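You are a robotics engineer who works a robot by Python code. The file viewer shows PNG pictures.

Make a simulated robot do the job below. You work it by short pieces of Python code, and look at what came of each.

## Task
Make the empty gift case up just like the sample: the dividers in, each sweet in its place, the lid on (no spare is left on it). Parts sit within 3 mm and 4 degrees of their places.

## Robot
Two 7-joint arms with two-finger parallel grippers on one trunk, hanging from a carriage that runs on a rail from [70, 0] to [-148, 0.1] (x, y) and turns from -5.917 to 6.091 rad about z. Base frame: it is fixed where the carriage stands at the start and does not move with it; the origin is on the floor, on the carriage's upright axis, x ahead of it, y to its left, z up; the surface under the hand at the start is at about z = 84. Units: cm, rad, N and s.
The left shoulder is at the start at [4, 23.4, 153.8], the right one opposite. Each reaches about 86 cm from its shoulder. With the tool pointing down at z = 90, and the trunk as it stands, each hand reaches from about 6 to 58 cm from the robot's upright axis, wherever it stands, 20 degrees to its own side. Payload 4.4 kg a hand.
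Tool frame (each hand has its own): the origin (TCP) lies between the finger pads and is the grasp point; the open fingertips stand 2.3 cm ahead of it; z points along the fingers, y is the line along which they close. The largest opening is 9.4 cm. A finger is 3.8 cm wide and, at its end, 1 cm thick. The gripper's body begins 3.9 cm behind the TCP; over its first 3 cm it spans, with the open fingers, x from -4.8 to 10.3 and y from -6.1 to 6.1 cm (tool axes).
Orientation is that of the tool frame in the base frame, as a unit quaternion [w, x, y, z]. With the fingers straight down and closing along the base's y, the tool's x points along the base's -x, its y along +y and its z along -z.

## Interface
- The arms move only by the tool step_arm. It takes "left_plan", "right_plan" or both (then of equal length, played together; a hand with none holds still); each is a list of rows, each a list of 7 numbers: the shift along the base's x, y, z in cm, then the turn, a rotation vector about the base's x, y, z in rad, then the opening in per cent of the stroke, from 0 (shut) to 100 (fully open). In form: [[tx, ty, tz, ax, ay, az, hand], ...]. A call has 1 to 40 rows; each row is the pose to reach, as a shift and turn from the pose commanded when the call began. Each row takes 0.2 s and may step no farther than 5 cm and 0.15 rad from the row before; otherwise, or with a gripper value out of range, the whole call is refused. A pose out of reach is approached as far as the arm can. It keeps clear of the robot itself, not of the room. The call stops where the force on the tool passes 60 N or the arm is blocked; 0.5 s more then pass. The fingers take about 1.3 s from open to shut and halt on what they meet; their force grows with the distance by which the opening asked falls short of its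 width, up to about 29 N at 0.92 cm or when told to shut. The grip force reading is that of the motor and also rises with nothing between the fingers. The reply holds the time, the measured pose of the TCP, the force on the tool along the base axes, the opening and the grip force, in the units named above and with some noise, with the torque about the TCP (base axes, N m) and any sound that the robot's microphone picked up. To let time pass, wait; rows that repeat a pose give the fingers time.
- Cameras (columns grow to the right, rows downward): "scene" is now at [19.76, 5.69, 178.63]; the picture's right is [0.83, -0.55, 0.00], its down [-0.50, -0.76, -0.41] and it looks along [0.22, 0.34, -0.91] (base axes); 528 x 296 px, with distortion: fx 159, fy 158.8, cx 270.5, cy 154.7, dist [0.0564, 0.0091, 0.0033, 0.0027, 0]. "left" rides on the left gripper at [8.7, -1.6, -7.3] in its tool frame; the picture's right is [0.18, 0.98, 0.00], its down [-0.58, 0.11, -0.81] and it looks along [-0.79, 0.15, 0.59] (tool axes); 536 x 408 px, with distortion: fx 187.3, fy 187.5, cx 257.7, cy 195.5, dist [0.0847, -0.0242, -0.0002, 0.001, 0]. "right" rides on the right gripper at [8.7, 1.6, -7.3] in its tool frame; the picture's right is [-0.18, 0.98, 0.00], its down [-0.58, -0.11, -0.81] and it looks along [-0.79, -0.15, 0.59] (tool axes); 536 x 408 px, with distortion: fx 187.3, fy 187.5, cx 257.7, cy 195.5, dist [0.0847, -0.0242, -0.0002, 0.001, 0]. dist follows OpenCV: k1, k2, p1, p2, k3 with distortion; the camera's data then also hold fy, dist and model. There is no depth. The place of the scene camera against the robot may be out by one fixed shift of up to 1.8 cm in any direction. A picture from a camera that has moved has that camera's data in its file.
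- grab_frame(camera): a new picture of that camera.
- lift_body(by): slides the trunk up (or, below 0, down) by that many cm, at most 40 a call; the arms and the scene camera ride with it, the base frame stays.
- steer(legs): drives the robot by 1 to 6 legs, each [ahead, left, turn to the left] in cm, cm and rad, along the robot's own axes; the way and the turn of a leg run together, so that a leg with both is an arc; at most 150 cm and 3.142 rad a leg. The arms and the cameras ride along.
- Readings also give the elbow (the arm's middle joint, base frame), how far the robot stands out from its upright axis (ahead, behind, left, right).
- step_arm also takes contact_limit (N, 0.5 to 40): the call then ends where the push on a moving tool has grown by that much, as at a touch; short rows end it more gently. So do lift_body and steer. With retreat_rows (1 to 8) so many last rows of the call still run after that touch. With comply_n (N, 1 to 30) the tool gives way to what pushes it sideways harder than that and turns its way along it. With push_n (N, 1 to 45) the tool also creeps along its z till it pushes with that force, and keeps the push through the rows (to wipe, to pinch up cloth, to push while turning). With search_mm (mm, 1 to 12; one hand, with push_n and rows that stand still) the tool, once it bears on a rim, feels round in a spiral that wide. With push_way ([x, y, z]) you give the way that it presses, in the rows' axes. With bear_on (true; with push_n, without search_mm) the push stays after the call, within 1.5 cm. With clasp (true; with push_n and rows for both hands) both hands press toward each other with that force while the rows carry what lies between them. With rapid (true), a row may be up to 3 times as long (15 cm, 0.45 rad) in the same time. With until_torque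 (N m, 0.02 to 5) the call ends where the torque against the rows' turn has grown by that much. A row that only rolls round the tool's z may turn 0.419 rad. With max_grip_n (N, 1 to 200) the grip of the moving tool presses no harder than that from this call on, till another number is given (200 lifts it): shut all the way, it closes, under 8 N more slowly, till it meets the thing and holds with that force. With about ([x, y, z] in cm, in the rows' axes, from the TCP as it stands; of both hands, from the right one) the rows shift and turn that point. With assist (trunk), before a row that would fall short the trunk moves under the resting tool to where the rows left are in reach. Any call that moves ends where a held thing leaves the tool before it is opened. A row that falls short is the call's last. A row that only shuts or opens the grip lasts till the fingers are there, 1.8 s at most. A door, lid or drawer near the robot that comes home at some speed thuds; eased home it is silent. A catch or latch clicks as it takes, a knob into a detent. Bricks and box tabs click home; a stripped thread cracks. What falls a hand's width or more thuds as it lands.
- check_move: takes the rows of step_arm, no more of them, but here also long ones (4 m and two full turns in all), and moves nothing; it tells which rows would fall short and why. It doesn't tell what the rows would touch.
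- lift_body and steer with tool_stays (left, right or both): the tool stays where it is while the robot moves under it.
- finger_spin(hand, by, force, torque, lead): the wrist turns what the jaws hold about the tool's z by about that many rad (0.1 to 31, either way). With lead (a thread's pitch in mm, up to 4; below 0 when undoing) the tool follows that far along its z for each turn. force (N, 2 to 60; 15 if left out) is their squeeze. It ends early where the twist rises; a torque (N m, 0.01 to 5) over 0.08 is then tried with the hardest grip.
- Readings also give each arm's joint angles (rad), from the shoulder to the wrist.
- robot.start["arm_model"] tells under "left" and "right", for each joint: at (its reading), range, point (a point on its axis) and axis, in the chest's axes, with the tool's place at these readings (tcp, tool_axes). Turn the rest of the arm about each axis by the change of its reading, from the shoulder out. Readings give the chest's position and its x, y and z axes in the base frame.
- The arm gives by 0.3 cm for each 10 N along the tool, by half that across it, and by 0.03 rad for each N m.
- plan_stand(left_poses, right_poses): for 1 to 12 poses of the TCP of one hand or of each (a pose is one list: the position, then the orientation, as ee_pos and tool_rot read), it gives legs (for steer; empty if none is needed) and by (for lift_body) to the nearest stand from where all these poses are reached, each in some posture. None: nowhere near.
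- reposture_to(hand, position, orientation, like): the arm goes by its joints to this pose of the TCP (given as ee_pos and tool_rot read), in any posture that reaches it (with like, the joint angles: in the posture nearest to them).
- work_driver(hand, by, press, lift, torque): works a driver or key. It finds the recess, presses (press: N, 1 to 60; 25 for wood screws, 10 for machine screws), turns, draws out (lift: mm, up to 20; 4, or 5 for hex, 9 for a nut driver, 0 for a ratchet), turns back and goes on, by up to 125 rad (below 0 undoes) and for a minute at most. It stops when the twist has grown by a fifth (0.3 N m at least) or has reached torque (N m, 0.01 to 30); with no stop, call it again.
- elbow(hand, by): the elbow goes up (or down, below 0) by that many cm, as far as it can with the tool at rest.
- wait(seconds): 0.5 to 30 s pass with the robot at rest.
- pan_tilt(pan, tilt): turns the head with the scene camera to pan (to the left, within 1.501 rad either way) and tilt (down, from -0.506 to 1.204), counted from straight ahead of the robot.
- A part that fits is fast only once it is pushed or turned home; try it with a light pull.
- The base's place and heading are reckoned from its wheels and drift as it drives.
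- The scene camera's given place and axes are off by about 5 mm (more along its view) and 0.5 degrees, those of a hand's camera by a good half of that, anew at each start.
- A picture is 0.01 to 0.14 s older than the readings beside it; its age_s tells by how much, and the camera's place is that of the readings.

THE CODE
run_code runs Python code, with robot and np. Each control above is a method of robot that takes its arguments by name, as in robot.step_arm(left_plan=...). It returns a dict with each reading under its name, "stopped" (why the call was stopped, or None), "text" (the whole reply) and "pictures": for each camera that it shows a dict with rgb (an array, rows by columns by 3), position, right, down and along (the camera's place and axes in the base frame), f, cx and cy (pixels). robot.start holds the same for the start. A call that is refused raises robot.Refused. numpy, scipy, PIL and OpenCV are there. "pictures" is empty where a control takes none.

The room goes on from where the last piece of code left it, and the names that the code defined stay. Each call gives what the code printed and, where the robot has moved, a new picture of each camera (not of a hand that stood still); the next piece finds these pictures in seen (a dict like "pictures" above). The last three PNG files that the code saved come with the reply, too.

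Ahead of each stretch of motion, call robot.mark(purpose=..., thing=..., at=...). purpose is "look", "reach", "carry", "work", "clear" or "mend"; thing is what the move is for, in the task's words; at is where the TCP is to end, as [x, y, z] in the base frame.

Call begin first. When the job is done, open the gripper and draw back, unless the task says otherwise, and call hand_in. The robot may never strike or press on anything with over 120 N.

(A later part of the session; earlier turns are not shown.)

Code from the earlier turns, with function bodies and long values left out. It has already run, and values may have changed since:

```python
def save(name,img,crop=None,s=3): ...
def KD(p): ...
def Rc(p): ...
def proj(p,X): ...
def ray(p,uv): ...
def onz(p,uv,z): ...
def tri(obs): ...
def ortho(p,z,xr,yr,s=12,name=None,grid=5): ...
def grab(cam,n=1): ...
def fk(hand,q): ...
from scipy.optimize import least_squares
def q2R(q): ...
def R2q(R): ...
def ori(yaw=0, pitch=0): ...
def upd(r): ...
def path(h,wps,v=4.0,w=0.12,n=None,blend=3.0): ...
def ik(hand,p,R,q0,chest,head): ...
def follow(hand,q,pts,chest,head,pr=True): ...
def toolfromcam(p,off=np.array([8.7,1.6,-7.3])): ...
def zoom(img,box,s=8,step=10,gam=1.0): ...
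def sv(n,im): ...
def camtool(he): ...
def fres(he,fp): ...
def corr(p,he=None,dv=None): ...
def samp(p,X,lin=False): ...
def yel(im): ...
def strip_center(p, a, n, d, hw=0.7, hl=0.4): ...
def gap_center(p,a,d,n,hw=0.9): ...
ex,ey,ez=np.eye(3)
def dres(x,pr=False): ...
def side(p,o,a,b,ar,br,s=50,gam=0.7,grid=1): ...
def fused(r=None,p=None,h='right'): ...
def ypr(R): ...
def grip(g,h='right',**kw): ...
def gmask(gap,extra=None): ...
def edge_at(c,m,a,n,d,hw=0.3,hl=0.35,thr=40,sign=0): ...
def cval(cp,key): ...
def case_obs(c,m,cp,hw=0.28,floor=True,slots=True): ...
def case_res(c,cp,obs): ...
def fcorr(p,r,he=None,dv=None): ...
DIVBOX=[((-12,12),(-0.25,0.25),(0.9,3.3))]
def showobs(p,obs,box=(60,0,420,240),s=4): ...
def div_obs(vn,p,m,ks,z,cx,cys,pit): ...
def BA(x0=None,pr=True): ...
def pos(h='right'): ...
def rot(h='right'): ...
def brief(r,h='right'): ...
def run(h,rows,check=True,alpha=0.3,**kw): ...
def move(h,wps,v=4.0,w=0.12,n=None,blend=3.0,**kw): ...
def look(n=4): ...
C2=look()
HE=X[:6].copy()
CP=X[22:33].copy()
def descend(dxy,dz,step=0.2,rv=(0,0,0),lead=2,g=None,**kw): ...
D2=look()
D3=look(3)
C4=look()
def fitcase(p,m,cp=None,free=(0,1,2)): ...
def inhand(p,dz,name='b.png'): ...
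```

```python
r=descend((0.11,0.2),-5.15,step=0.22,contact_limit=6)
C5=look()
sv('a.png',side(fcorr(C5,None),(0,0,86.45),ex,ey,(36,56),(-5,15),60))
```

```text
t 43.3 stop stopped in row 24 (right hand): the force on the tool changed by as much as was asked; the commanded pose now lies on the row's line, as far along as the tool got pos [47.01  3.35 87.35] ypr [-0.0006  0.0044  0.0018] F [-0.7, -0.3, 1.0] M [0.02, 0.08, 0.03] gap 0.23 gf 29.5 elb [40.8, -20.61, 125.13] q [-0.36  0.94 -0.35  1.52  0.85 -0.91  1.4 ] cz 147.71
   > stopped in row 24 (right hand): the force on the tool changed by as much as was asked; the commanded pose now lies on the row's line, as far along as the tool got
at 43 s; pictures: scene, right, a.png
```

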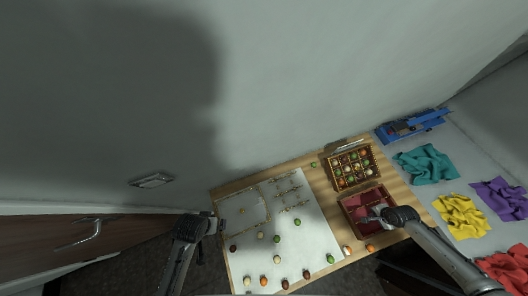

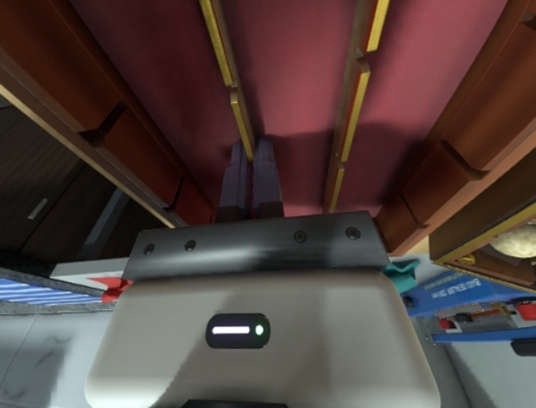

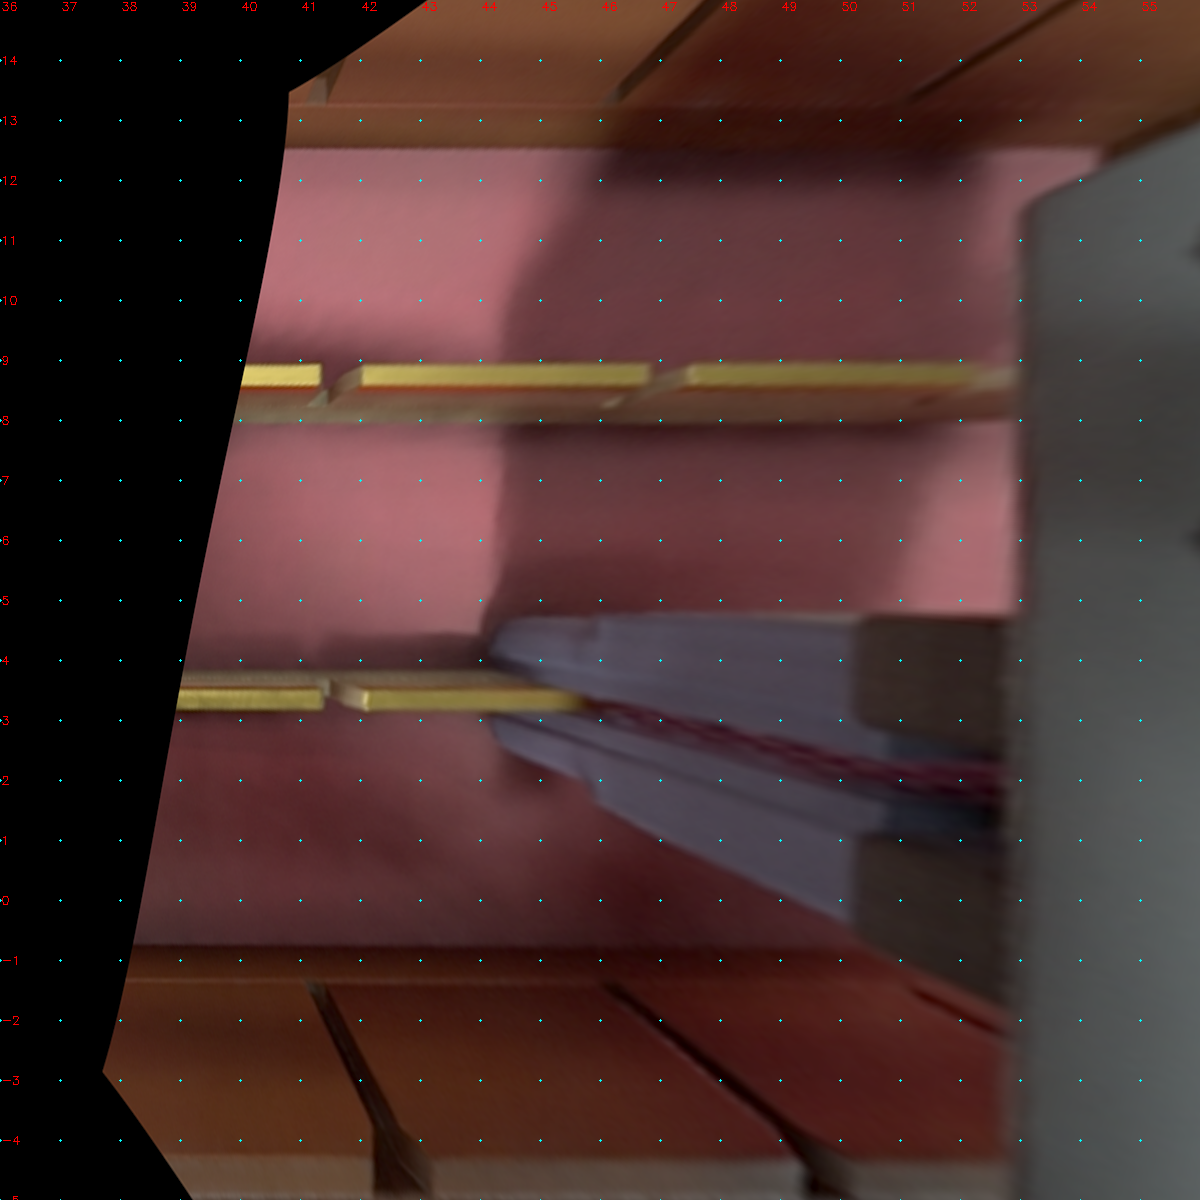

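```python
robot.mark(purpose='clear',thing='second long divider',at=[47,3.35,93])
r=grip(20)
robot.mark(purpose='reach',thing='first short divider',at=[13.25,20.5,87.55])
r=move('right',[((47.0,3.35,93.5),ori(0)),((38,8,95.5),ori(0)),((17,19,95),ori(0)),((13.25,20.52,92.5),ori(0)),((13.25,20.52,87.55),ori(0))],v=3.0,blend=2.0)
D4=look()
sv('a.png',side(fcorr(D4,None),(0,0,86.62),ex,ey,(4,25),(15,29),60))
```

```text
t 44.0 stop None pos [47.01  3.35 87.36] ypr [-0.0007  0.0044  0.0018] F [-0.3, -0.4, -0.6] M [-0.01, -0.03, 0.0] gap 1.82 gf 0.1 elb [40.8, -20.61, 125.13] q [-0.36  0.94 -0.35  1.52  0.85 -0.91  1.4 ] cz 147.72
t 48.2 stop None pos [13.17 20.55 87.52] ypr [-0.002  -0.0048 -0.0018] F [0.2, -0.2, 0.1] M [0.0, 0.0, 0.05] gap 1.82 gf 0.1 elb [24.95, -8.77, 111.7] q [-0.08  0.34 -0.75  1.71  0.19 -1.42  1.96] cz 147.72
at 48 s; pictures: scene, right, a.png
```

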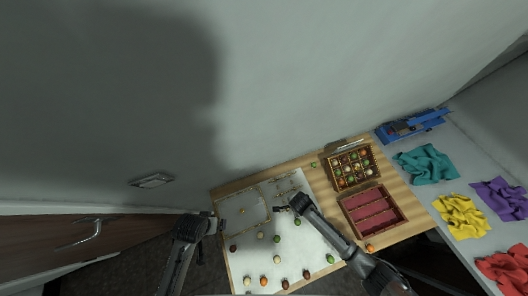

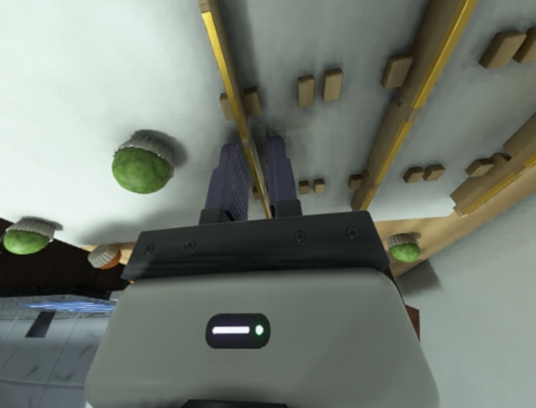

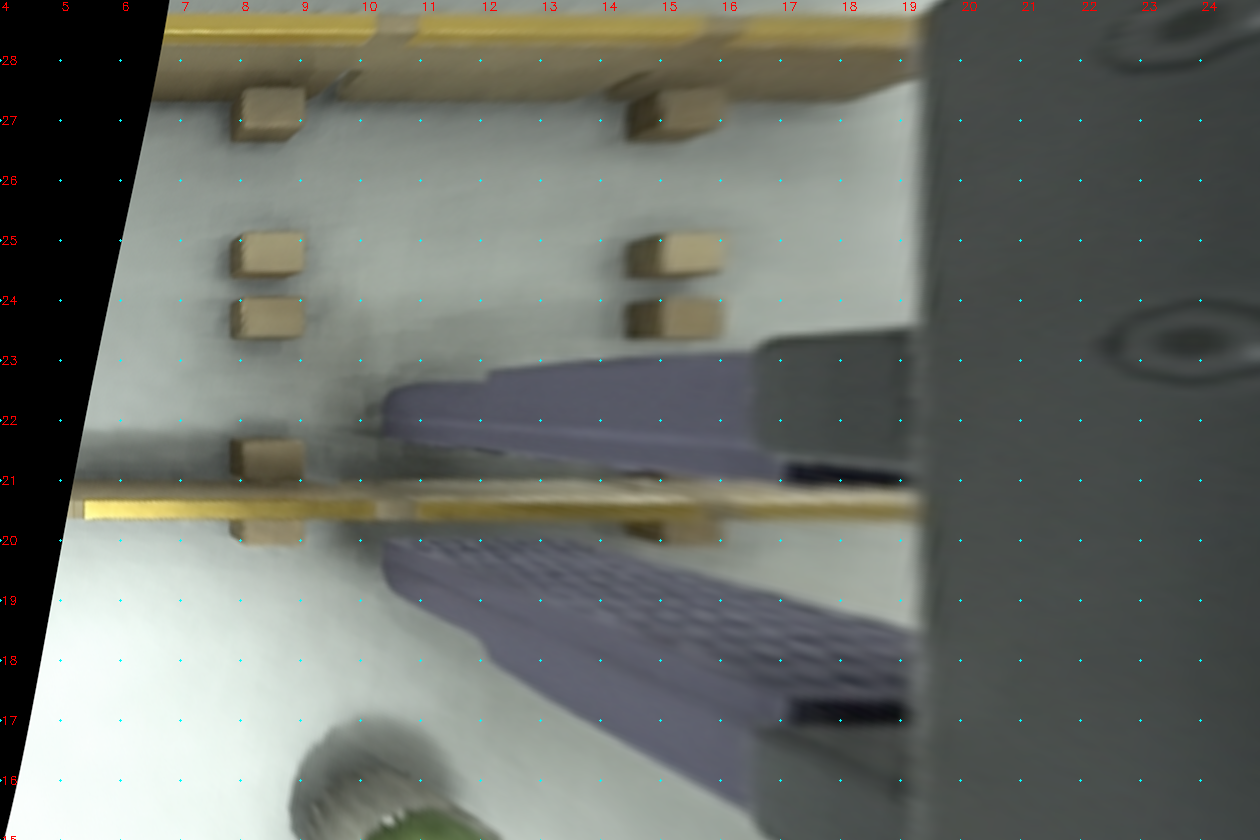

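```python
r=grip(0)
D5=look(3); print(D5['ft'],ypr(D5['fR']))
H=np.pi/2
robot.mark(purpose='carry',thing='first short divider',at=[52.55,5.9,87.35])
r=move('right',[((13.2,20.53,92.0),ori(0)),((19,17,96),ori(0.2)),((48.5,6.5,95.5),ori(H)),((52.55,5.9,93.6),ori(H)),((52.55,5.9,92.1),ori(H))],v=3.2,w=0.135,blend=2.0)
C6=look()
SBOX=[((-9,9),(-0.25,0.25),(0.8,3.2))]
cp6,o6=fitcase(C6,gmask(0.3,SBOX),free=(0,1,2,3)); fitcase(C6,gmask(0.3,SBOX)); print(C6['ft'],ypr(C6['fR']),fcorr(C6,None)['position'])
sv('a.png',side(fcorr(C6,None),(0,0,CP[3]),ex,ey,(36,61),(-5,18),50))
inhand(C6,0.9)
sv('c.png',showobs(C6,o6,(20,0,420,240),3.5))
```

```text
t 48.9 stop None pos [13.18 20.56 87.54] ypr [-0.0019 -0.0047 -0.0014] F [0.3, 0.0, 0.1] M [-0.03, 0.0, -0.01] gap 0.21 gf 28.7 elb [24.95, -8.77, 111.7] q [-0.08  0.34 -0.75  1.71  0.19 -1.42  1.96] cz 147.72
[13.24163863 20.58912745 87.58576879] [-0.0018 -0.004  -0.0016]
t 53.0 stop None pos [52.51  6.07 92.07] ypr [ 1.5667  0.0012 -0.0006] F [-1.2, -1.3, -0.1] M [-0.01, 0.0, 0.02] gap 0.23 gf 28.6 elb [47.86, -15.68, 132.27] q [-0.02  1.21 -0.81  1.51  1.12 -0.78 -0.09] cz 147.72
case [46.865   6.3119 -0.0007 88.399 ] 58 0.23
case [46.8614  6.257  -0.0046 88.4367] 56 0.26
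[52.50055415  6.03223569 92.07167832] [ 1.5664  0.0015 -0.0004] [50.58368063 -3.12116498 99.61920473]
at 53 s; pictures: scene, right, a.png, b.png, c.png
```

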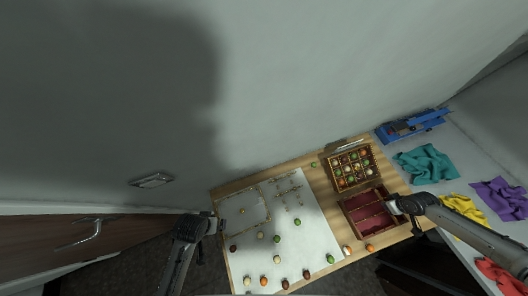

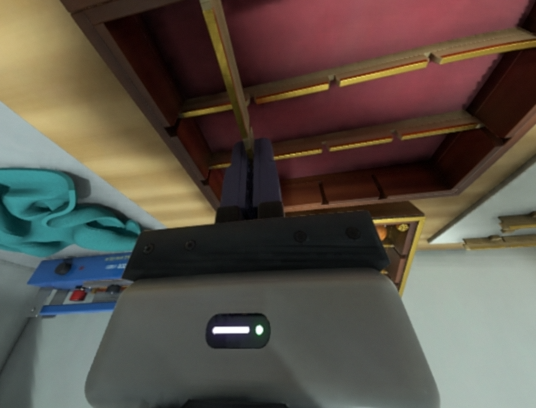

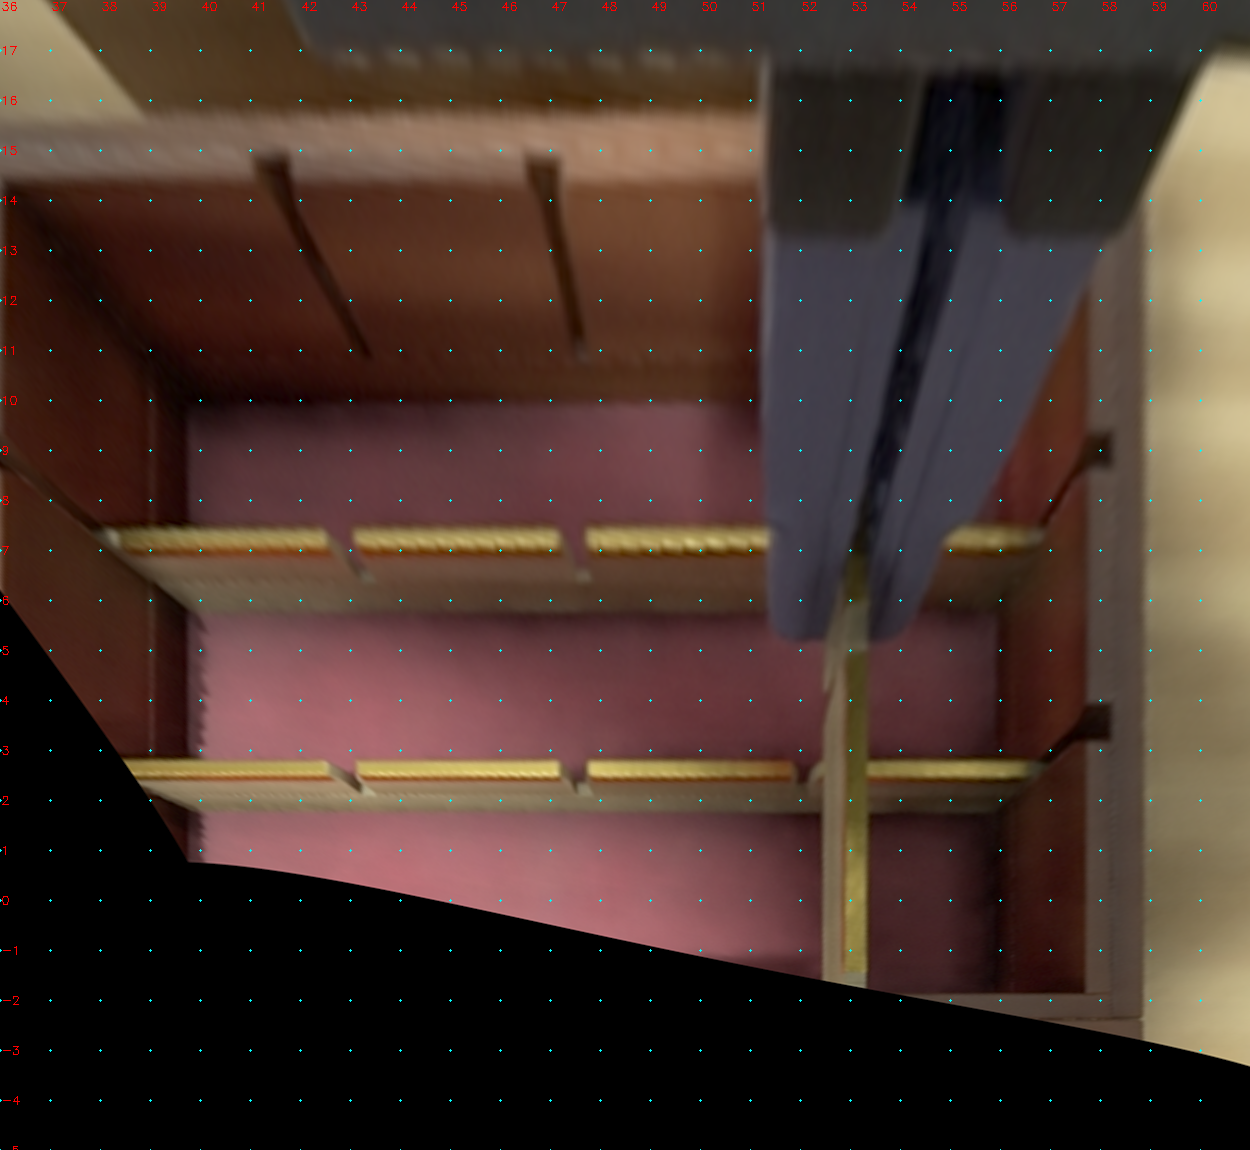

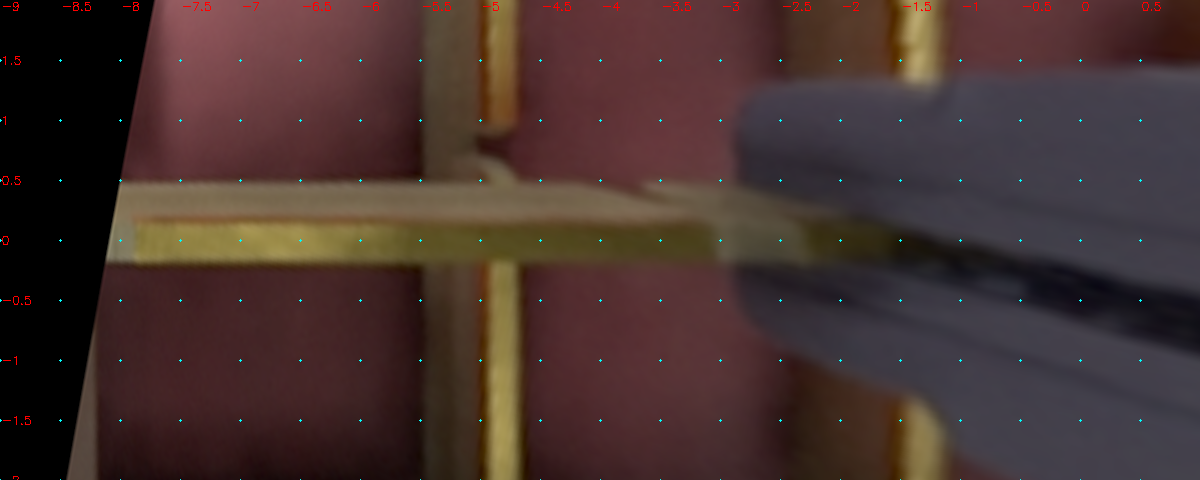

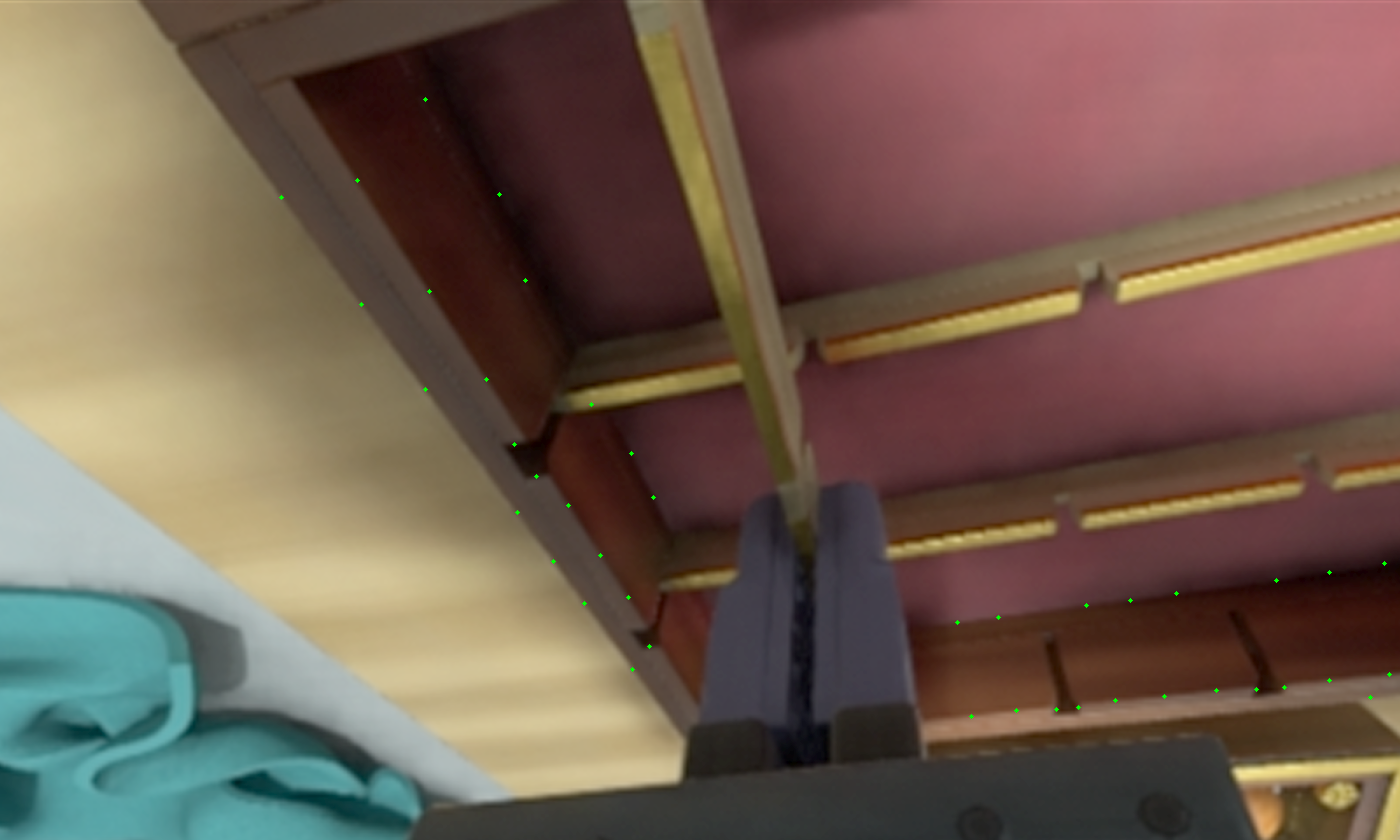

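```python
r=run('right',[[-0.09,0.1,-0.1,0,0,0,0],[-0.17,0.2,-0.25,0,0,0,0]]+[[-0.17,0.2,float(z),0,0,0,0] for z in np.arange(-0.45,-5.1,-0.22)],contact_limit=6)
C7=look()
sv('a.png',side(fcorr(C7,None),(0,0,86.45),ex,ey,(36,61),(-5,18),50))
```

```text
t 58.4 stop stopped in row 24 (right hand): the force on the tool changed by as much as was asked; the commanded pose now lies on the row's line, as far along as the tool got pos [52.25  6.15 87.48] ypr [ 1.5702 -0.0047  0.0024] F [-0.4, -0.5, 0.7] M [-0.01, -0.02, 0.0] gap 0.23 gf 29.1 elb [46.11, -14.32, 128.31] q [ 0.01  1.09 -0.83  1.35  1.11 -0.74 -0.18] cz 147.71
   > stopped in row 24 (right hand): the force on the tool changed by as much as was asked; the commanded pose now lies on the row's line, as far along as the tool got
at 58 s; pictures: scene, right, a.png
```

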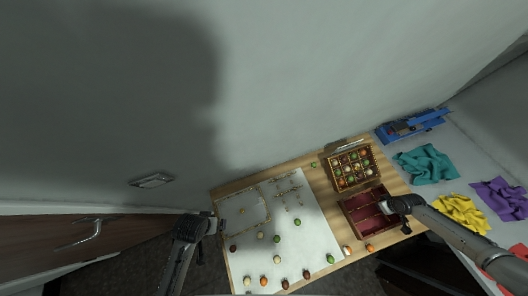

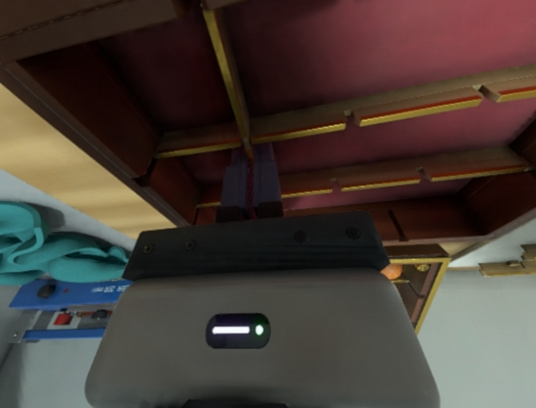

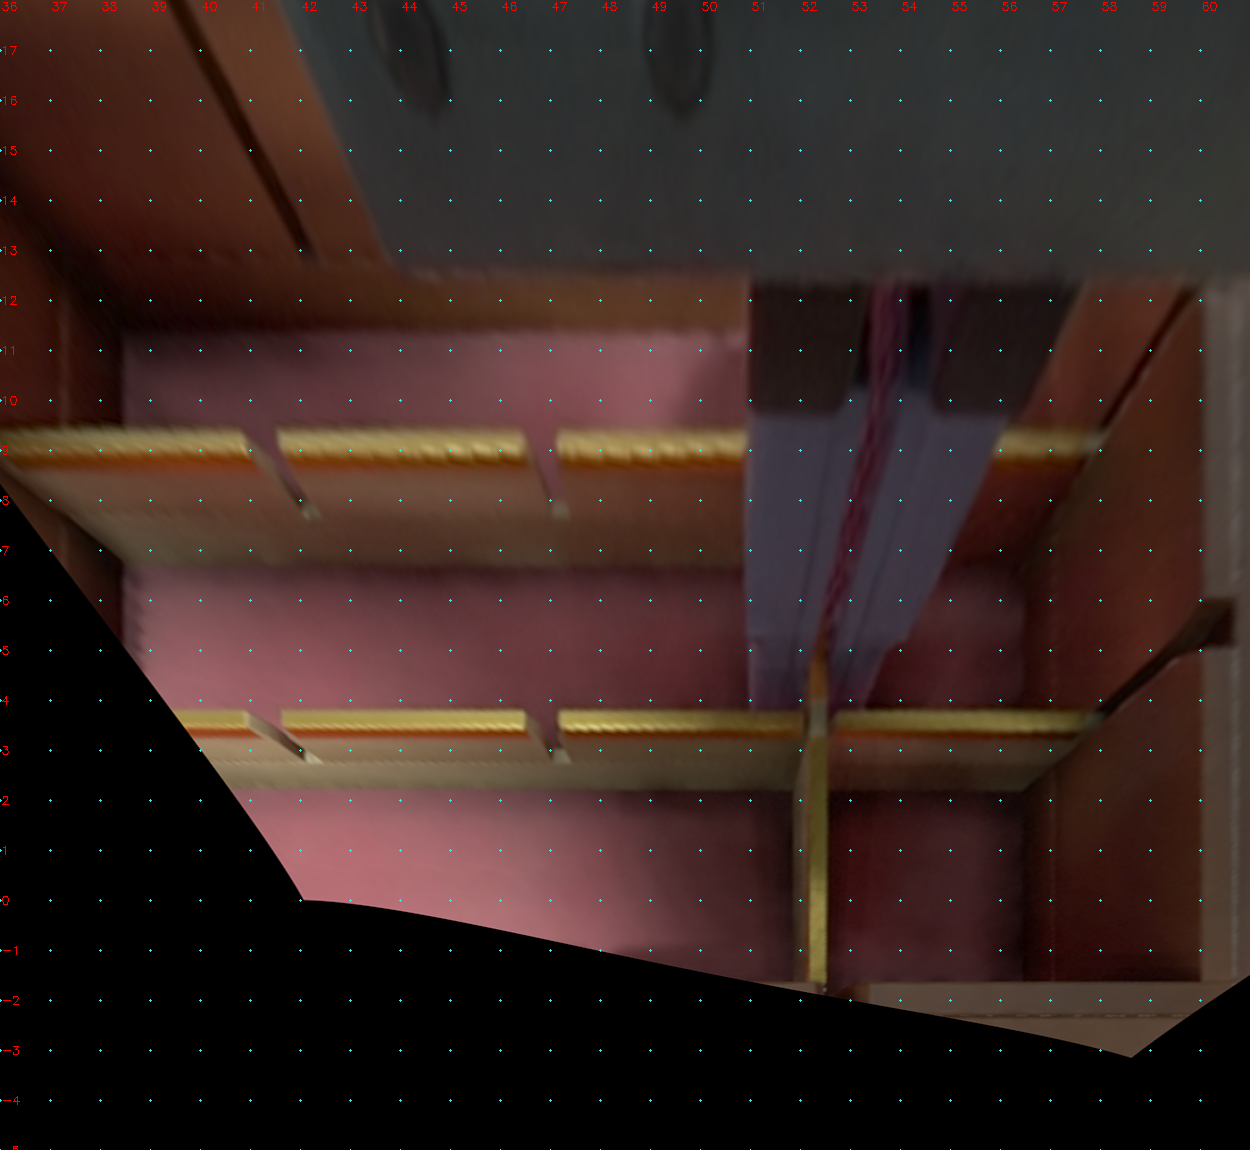

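```python
def fetch_short(y,name):
    p=pos()
    robot.mark(purpose='clear',thing='short divider',at=[float(p[0]),float(p[1]),93])
    grip(20)
    robot.mark(purpose='reach',thing=name,at=[13.25,y,87.55])
    move('right',[((p[0],p[1],93.3),ori(H)),((p[0]-5,p[1]+2.5,95.5),ori(H-0.15)),((16,y-2.5,95),ori(0)),((13.25,y,92.5),ori(0)),((13.25,y,87.55),ori(0))],v=3.0,w=0.13,blend=2.0)
    D=look(); sv('a.png',side(fcorr(D,None),(0,0,86.62),ex,ey,(4,25),(y-5.5,y+5.5),60)); return D
D6=fetch_short(28.53,'second short divider')
```

```text
t 59.2 stop None pos [52.33  6.21 87.47] ypr [ 1.5705 -0.0054  0.0017] F [0.0, -0.1, 0.6] M [-0.03, 0.0, 0.01] gap 1.92 gf 0.0 elb [46.0, -14.51, 128.36] q [ 0.01  1.09 -0.83  1.34  1.11 -0.74 -0.18] cz 147.72
t 64.1 stop None pos [13.37 28.59 87.44] ypr [-0.0038  0.0032 -0.0004] F [-0.2, 0.5, -0.2] M [0.01, 0.04, 0.02] gap 1.92 gf 0.0 elb [23.74, -1.55, 111.3] q [ 0.1   0.24 -0.75  1.52  0.25 -1.43  1.92] cz 147.74
at 64 s; pictures: scene, right, a.png
```

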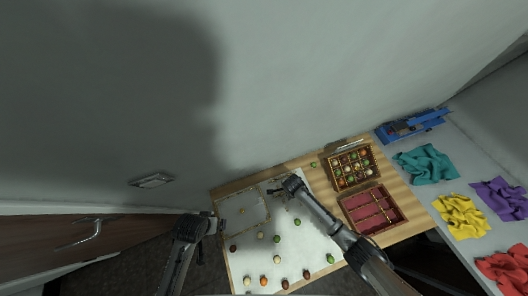

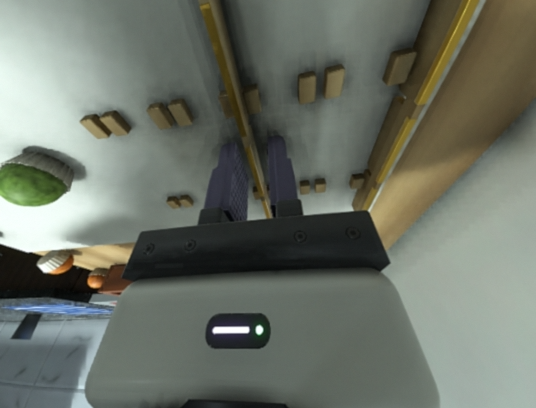

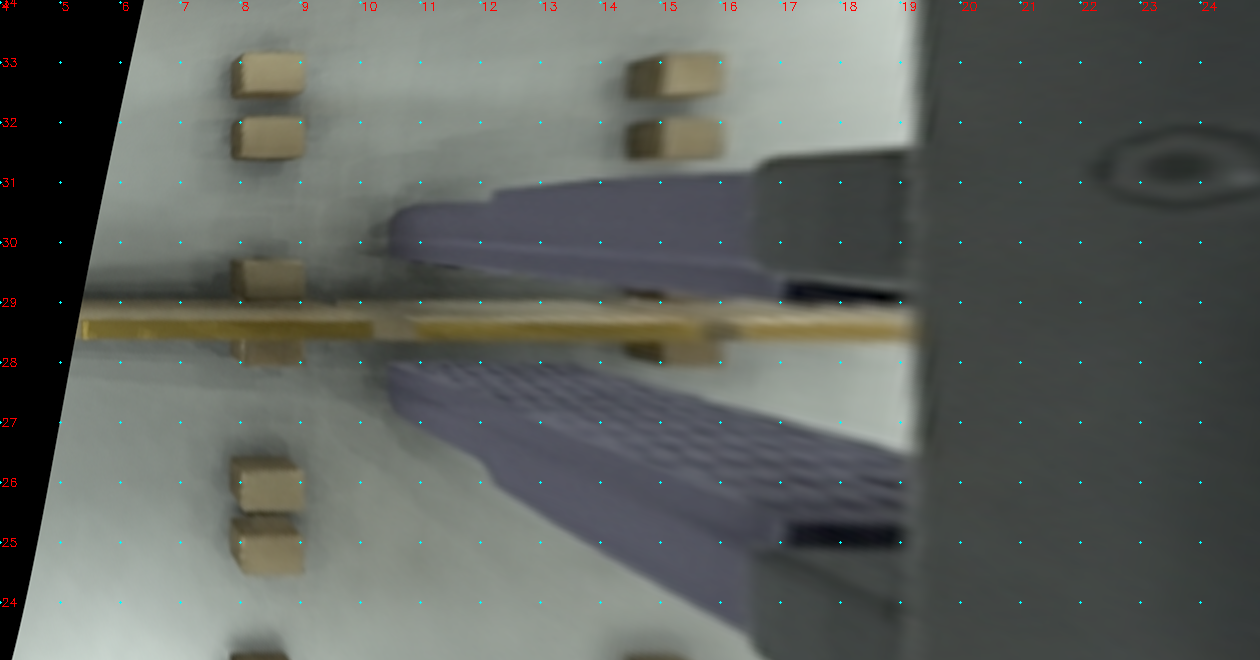

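```python
CPH=CP.copy(); CPH[:3]=[46.865,6.29,-0.001]
def carry_short(x,y,name):
    grip(0); p=pos()
    robot.mark(purpose='carry',thing=name,at=[x,y,87.35])
    move('right',[((p[0],p[1],92.0),ori(0)),((p[0]+3.5,p[1]-5,96),ori(0.15)),((x-4,y+1.5,95.5),ori(H)),((x,y,93.6),ori(H)),((x,y,92.1),ori(H))],v=3.2,w=0.135,blend=2.0)
    C=look()
    cp,o=fitcase(C,gmask(0.3,SBOX),CPH,free=(0,1,2,3)); fitcase(C,gmask(0.3,SBOX),CPH); print(C['ft'],ypr(C['fR']),fcorr(C,None)['position'])
    sv('a.png',side(fcorr(C,None),(0,0,CP[3]),ex,ey,(34,61),(-5,18),50)); inhand(C,0.9); return C
C8=carry_short(46.88,6.3,'second short divider')
```

```text
t 65.0 stop None pos [13.37 28.5  87.45] ypr [-0.0036  0.0034 -0.0007] F [0.5, 0.7, 0.0] M [0.03, 0.0, 0.0] gap 0.21 gf 28.2 elb [23.41, -1.71, 111.13] q [ 0.1   0.24 -0.75  1.52  0.25 -1.43  1.92] cz 147.74
t 69.3 stop None pos [46.84  6.38 92.06] ypr [ 1.5742  0.0025 -0.003 ] F [0.3, 0.4, -0.5] M [0.0, 0.0, 0.02] gap 0.21 gf 28.8 elb [47.55, -15.54, 132.55] q [-0.03  1.21 -0.87  1.67  0.94 -0.8   0.15] cz 147.77
case [46.9011  6.2302 -0.0034 88.3936] 75 0.21
case [46.9085  6.2096 -0.003  88.4367] 77 0.42
[46.83053987  6.34818107 92.08059487] [ 1.5741  0.0028 -0.003 ] [44.96505869 -2.80981573 99.63541963]
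at 69 s; pictures: scene, right, a.png, b.png
```

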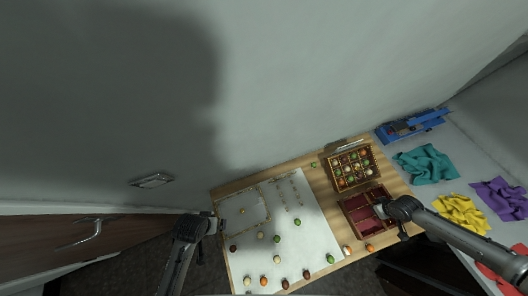

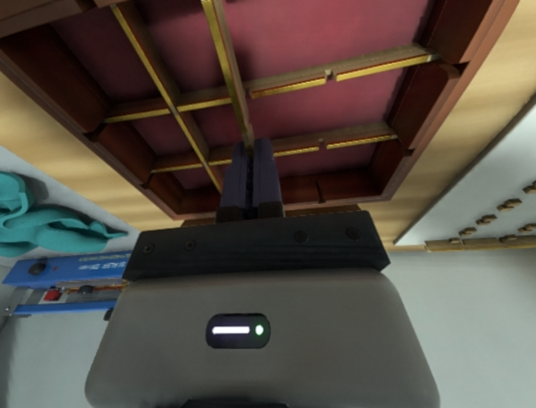

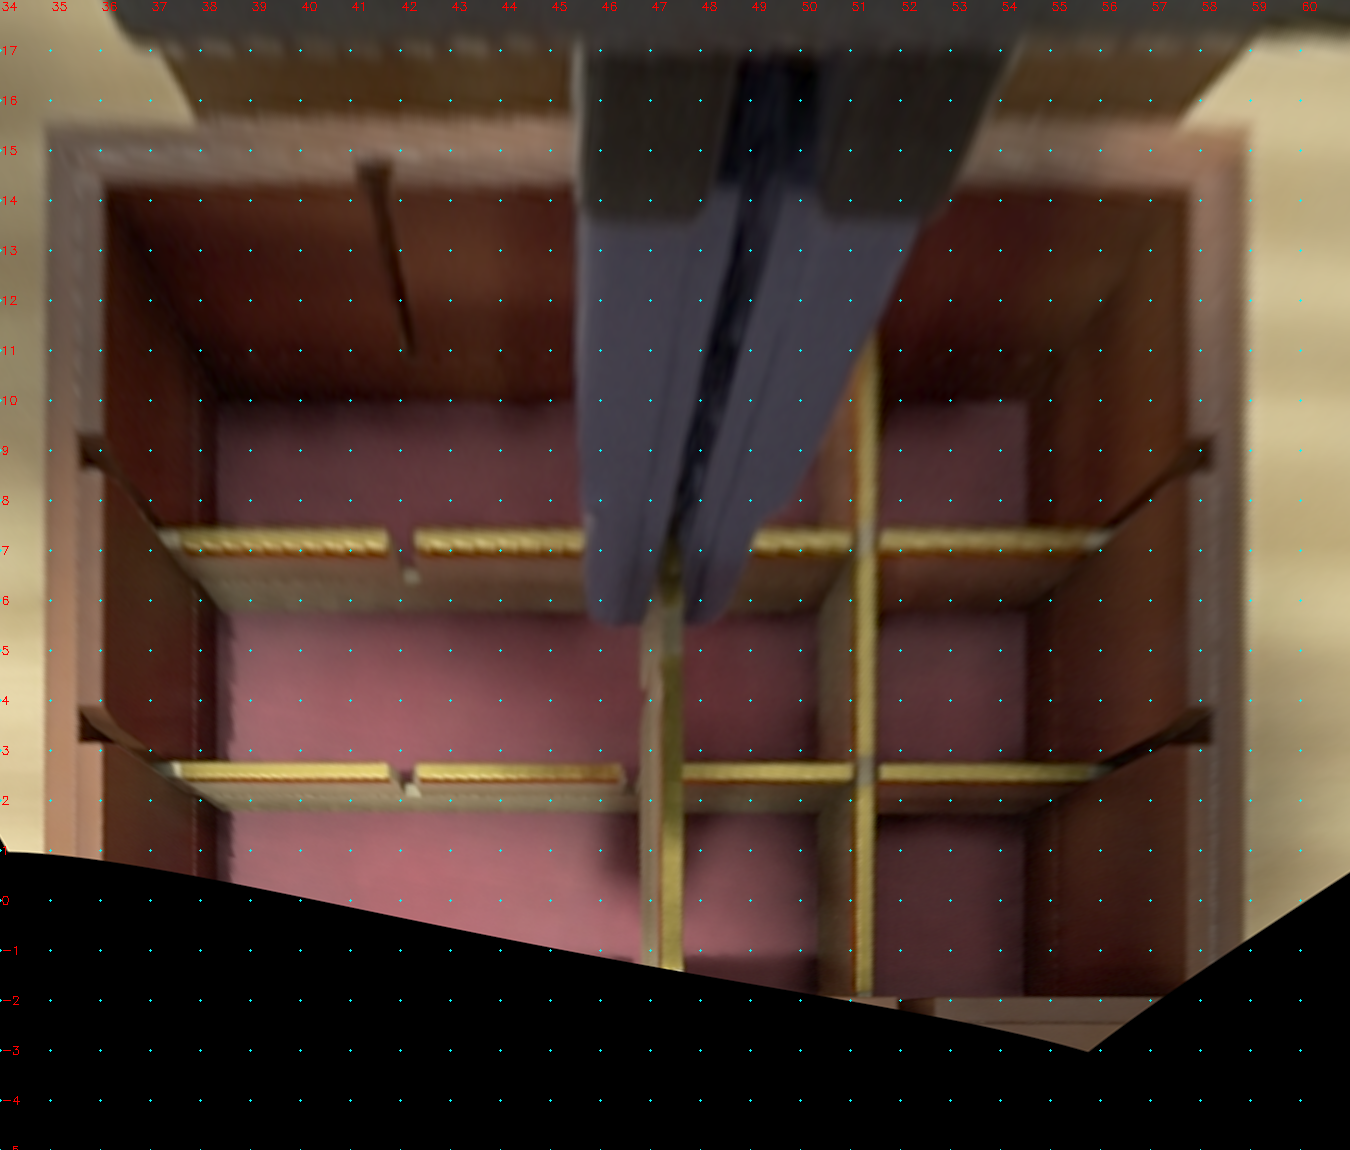

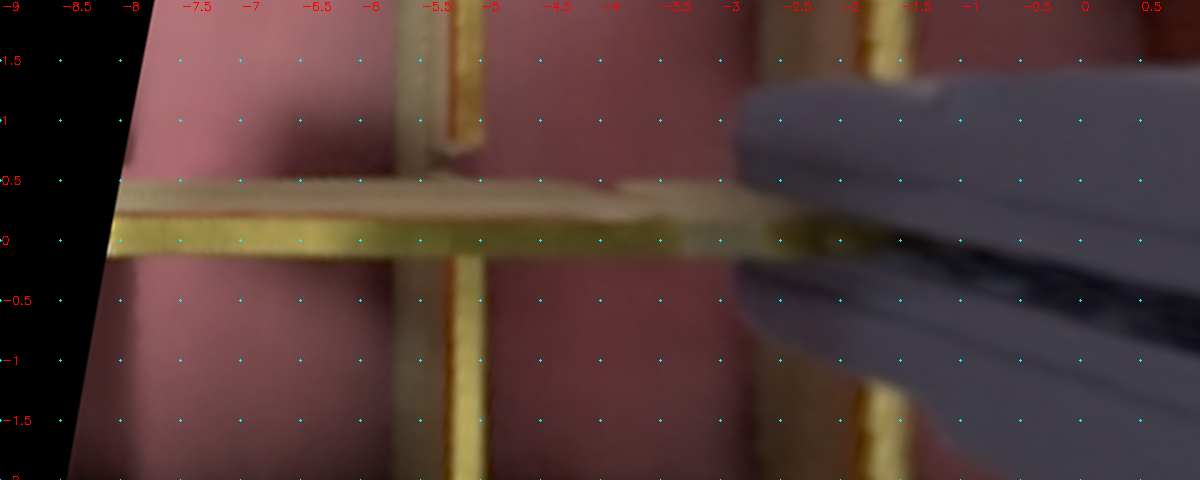

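```python
def lower_in(dx,dy,dyaw,dz=-5.1,lim=6):
    return run('right',[[dx/2,dy/2,-0.08,0,0,dyaw/2,0],[dx,dy,-0.2,0,0,dyaw,0]]+[[dx,dy,float(z),0,0,dyaw,0] for z in np.arange(-0.4,dz,-0.22)],contact_limit=lim)
r=lower_in(0.07,0.0,-0.005)
C9=look()
sv('a.png',side(fcorr(C9,None),(0,0,86.45),ex,ey,(34,61),(-5,18),50)); inhand(C9,0.9)
```

```text
t 74.6 stop stopped in row 24 (right hand): the force on the tool changed by as much as was asked; the commanded pose now lies on the row's line, as far along as the tool got pos [46.86  6.36 87.57] ypr [1.569  0.007  0.0011] F [-3.7, 0.8, 1.4] M [-0.02, 0.06, 0.04] gap 0.21 gf 29.0 elb [46.21, -14.61, 128.68] q [-0.01  1.1  -0.89  1.51  0.94 -0.77  0.07] cz 147.76
   > stopped in row 24 (right hand): the force on the tool changed by as much as was asked; the commanded pose now lies on the row's line, as far along as the tool got
at 75 s; pictures: scene, right, a.png, b.png
```

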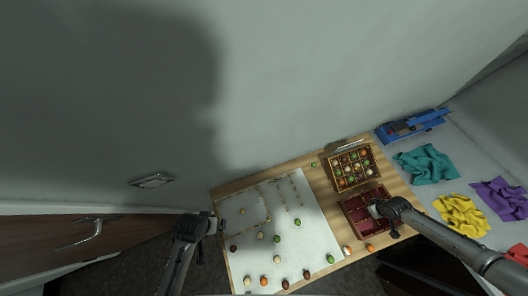

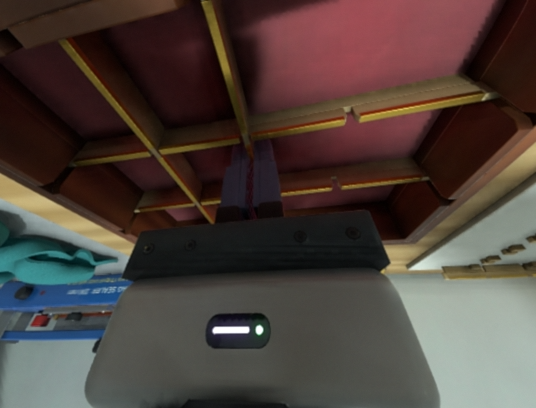

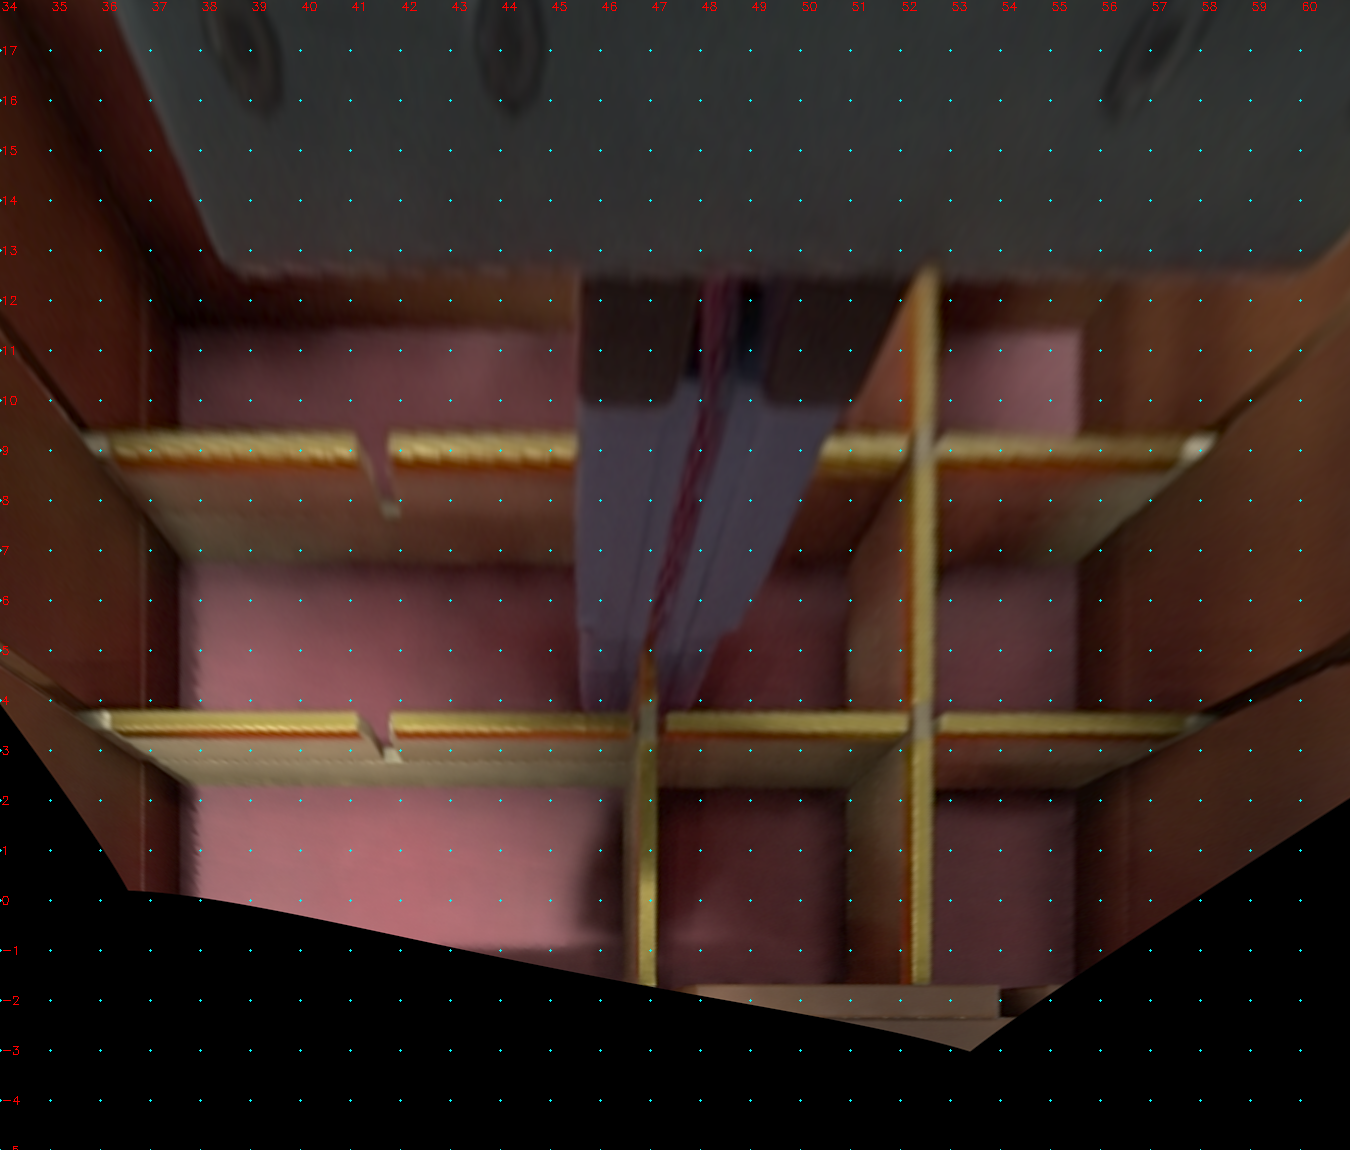

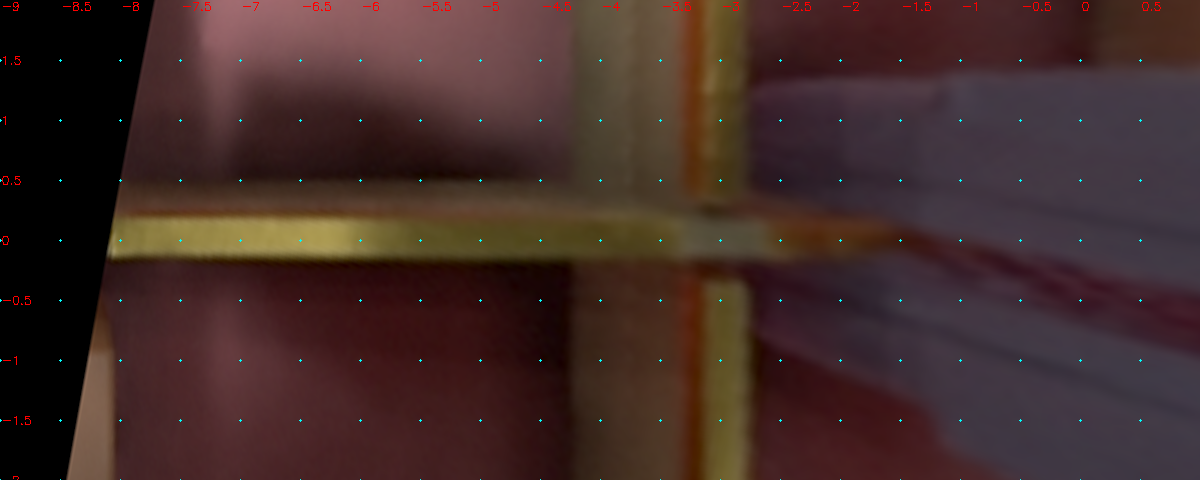

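```python
D7=fetch_short(36.55,'third short divider')
```

```text
t 75.4 stop None pos [47.07  6.32 87.58] ypr [ 1.5681  0.0073 -0.0014] F [0.6, -0.1, 0.1] M [0.02, -0.02, -0.02] gap 1.91 gf 0.1 elb [46.21, -14.61, 128.68] q [-0.    1.1  -0.89  1.5   0.94 -0.77  0.07] cz 147.77
t 80.2 stop None pos [13.42 36.5  87.66] ypr [-0.0022 -0.0026  0.0004] F [-0.6, -0.4, 0.1] M [-0.01, 0.0, 0.02] gap 1.91 gf 0.1 elb [21.96, 6.17, 112.37] q [ 0.28  0.12 -0.75  1.26  0.27 -1.4   1.87] cz 147.88
at 80 s; pictures: scene, right, a.png
```

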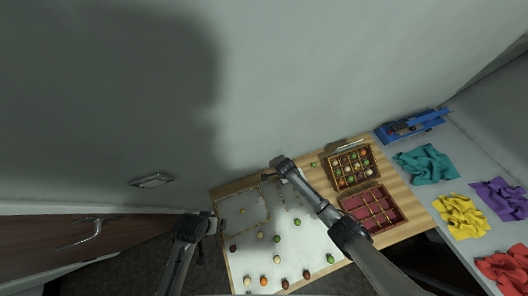

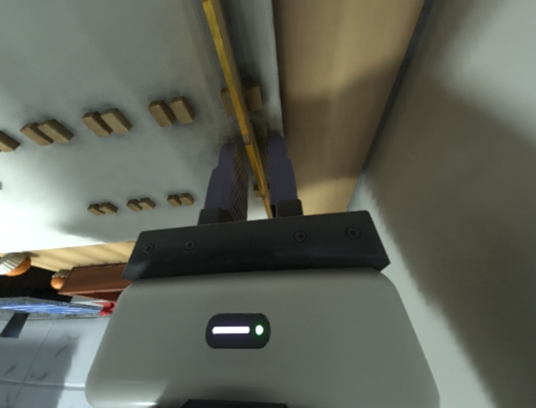

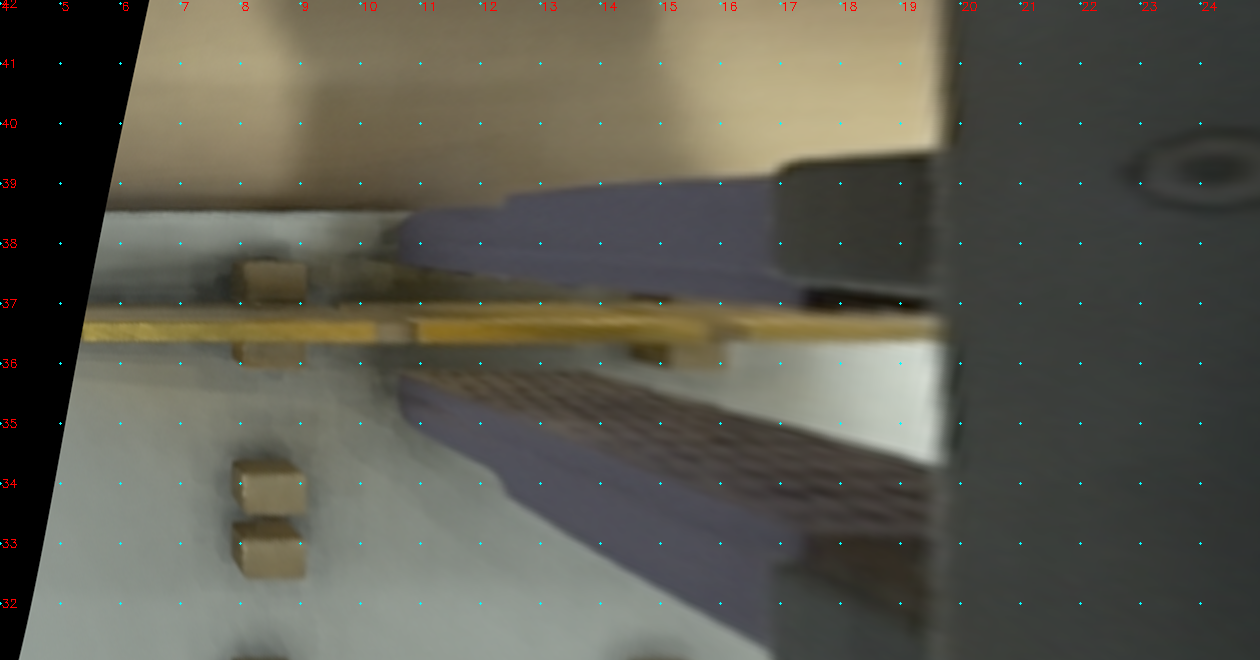

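```python
C10=carry_short(41.48,6.35,'third short divider'); print(D7['ft'])
```

```text
t 81.2 stop None pos [13.5  36.49 87.65] ypr [-0.0025 -0.0035  0.0001] F [0.4, -0.5, -0.7] M [0.0, 0.03, 0.01] gap 0.22 gf 28.6 elb [21.96, 6.17, 112.37] q [ 0.28  0.12 -0.75  1.26  0.27 -1.4   1.87] cz 147.88
t 85.5 stop None pos [41.55  6.28 92.05] ypr [ 1.5651 -0.0023 -0.0032] F [0.0, -0.1, 0.1] M [-0.01, -0.03, -0.01] gap 0.22 gf 29.0 elb [47.11, -15.72, 131.52] q [-0.04  1.2  -0.92  1.8   0.78 -0.84  0.36] cz 147.69
case [47.01    6.142  -0.0031 88.4153] 71 0.21
case [47.011   6.1364 -0.0027 88.4367] 71 0.27
[41.59281674  6.25592617 92.13450711] [ 1.5651 -0.0018 -0.0036] [39.6401758  -2.91970007 99.64579056]
[13.42595761 36.49498547 87.66298783]
at 85 s; pictures: scene, right, a.png, b.png
```

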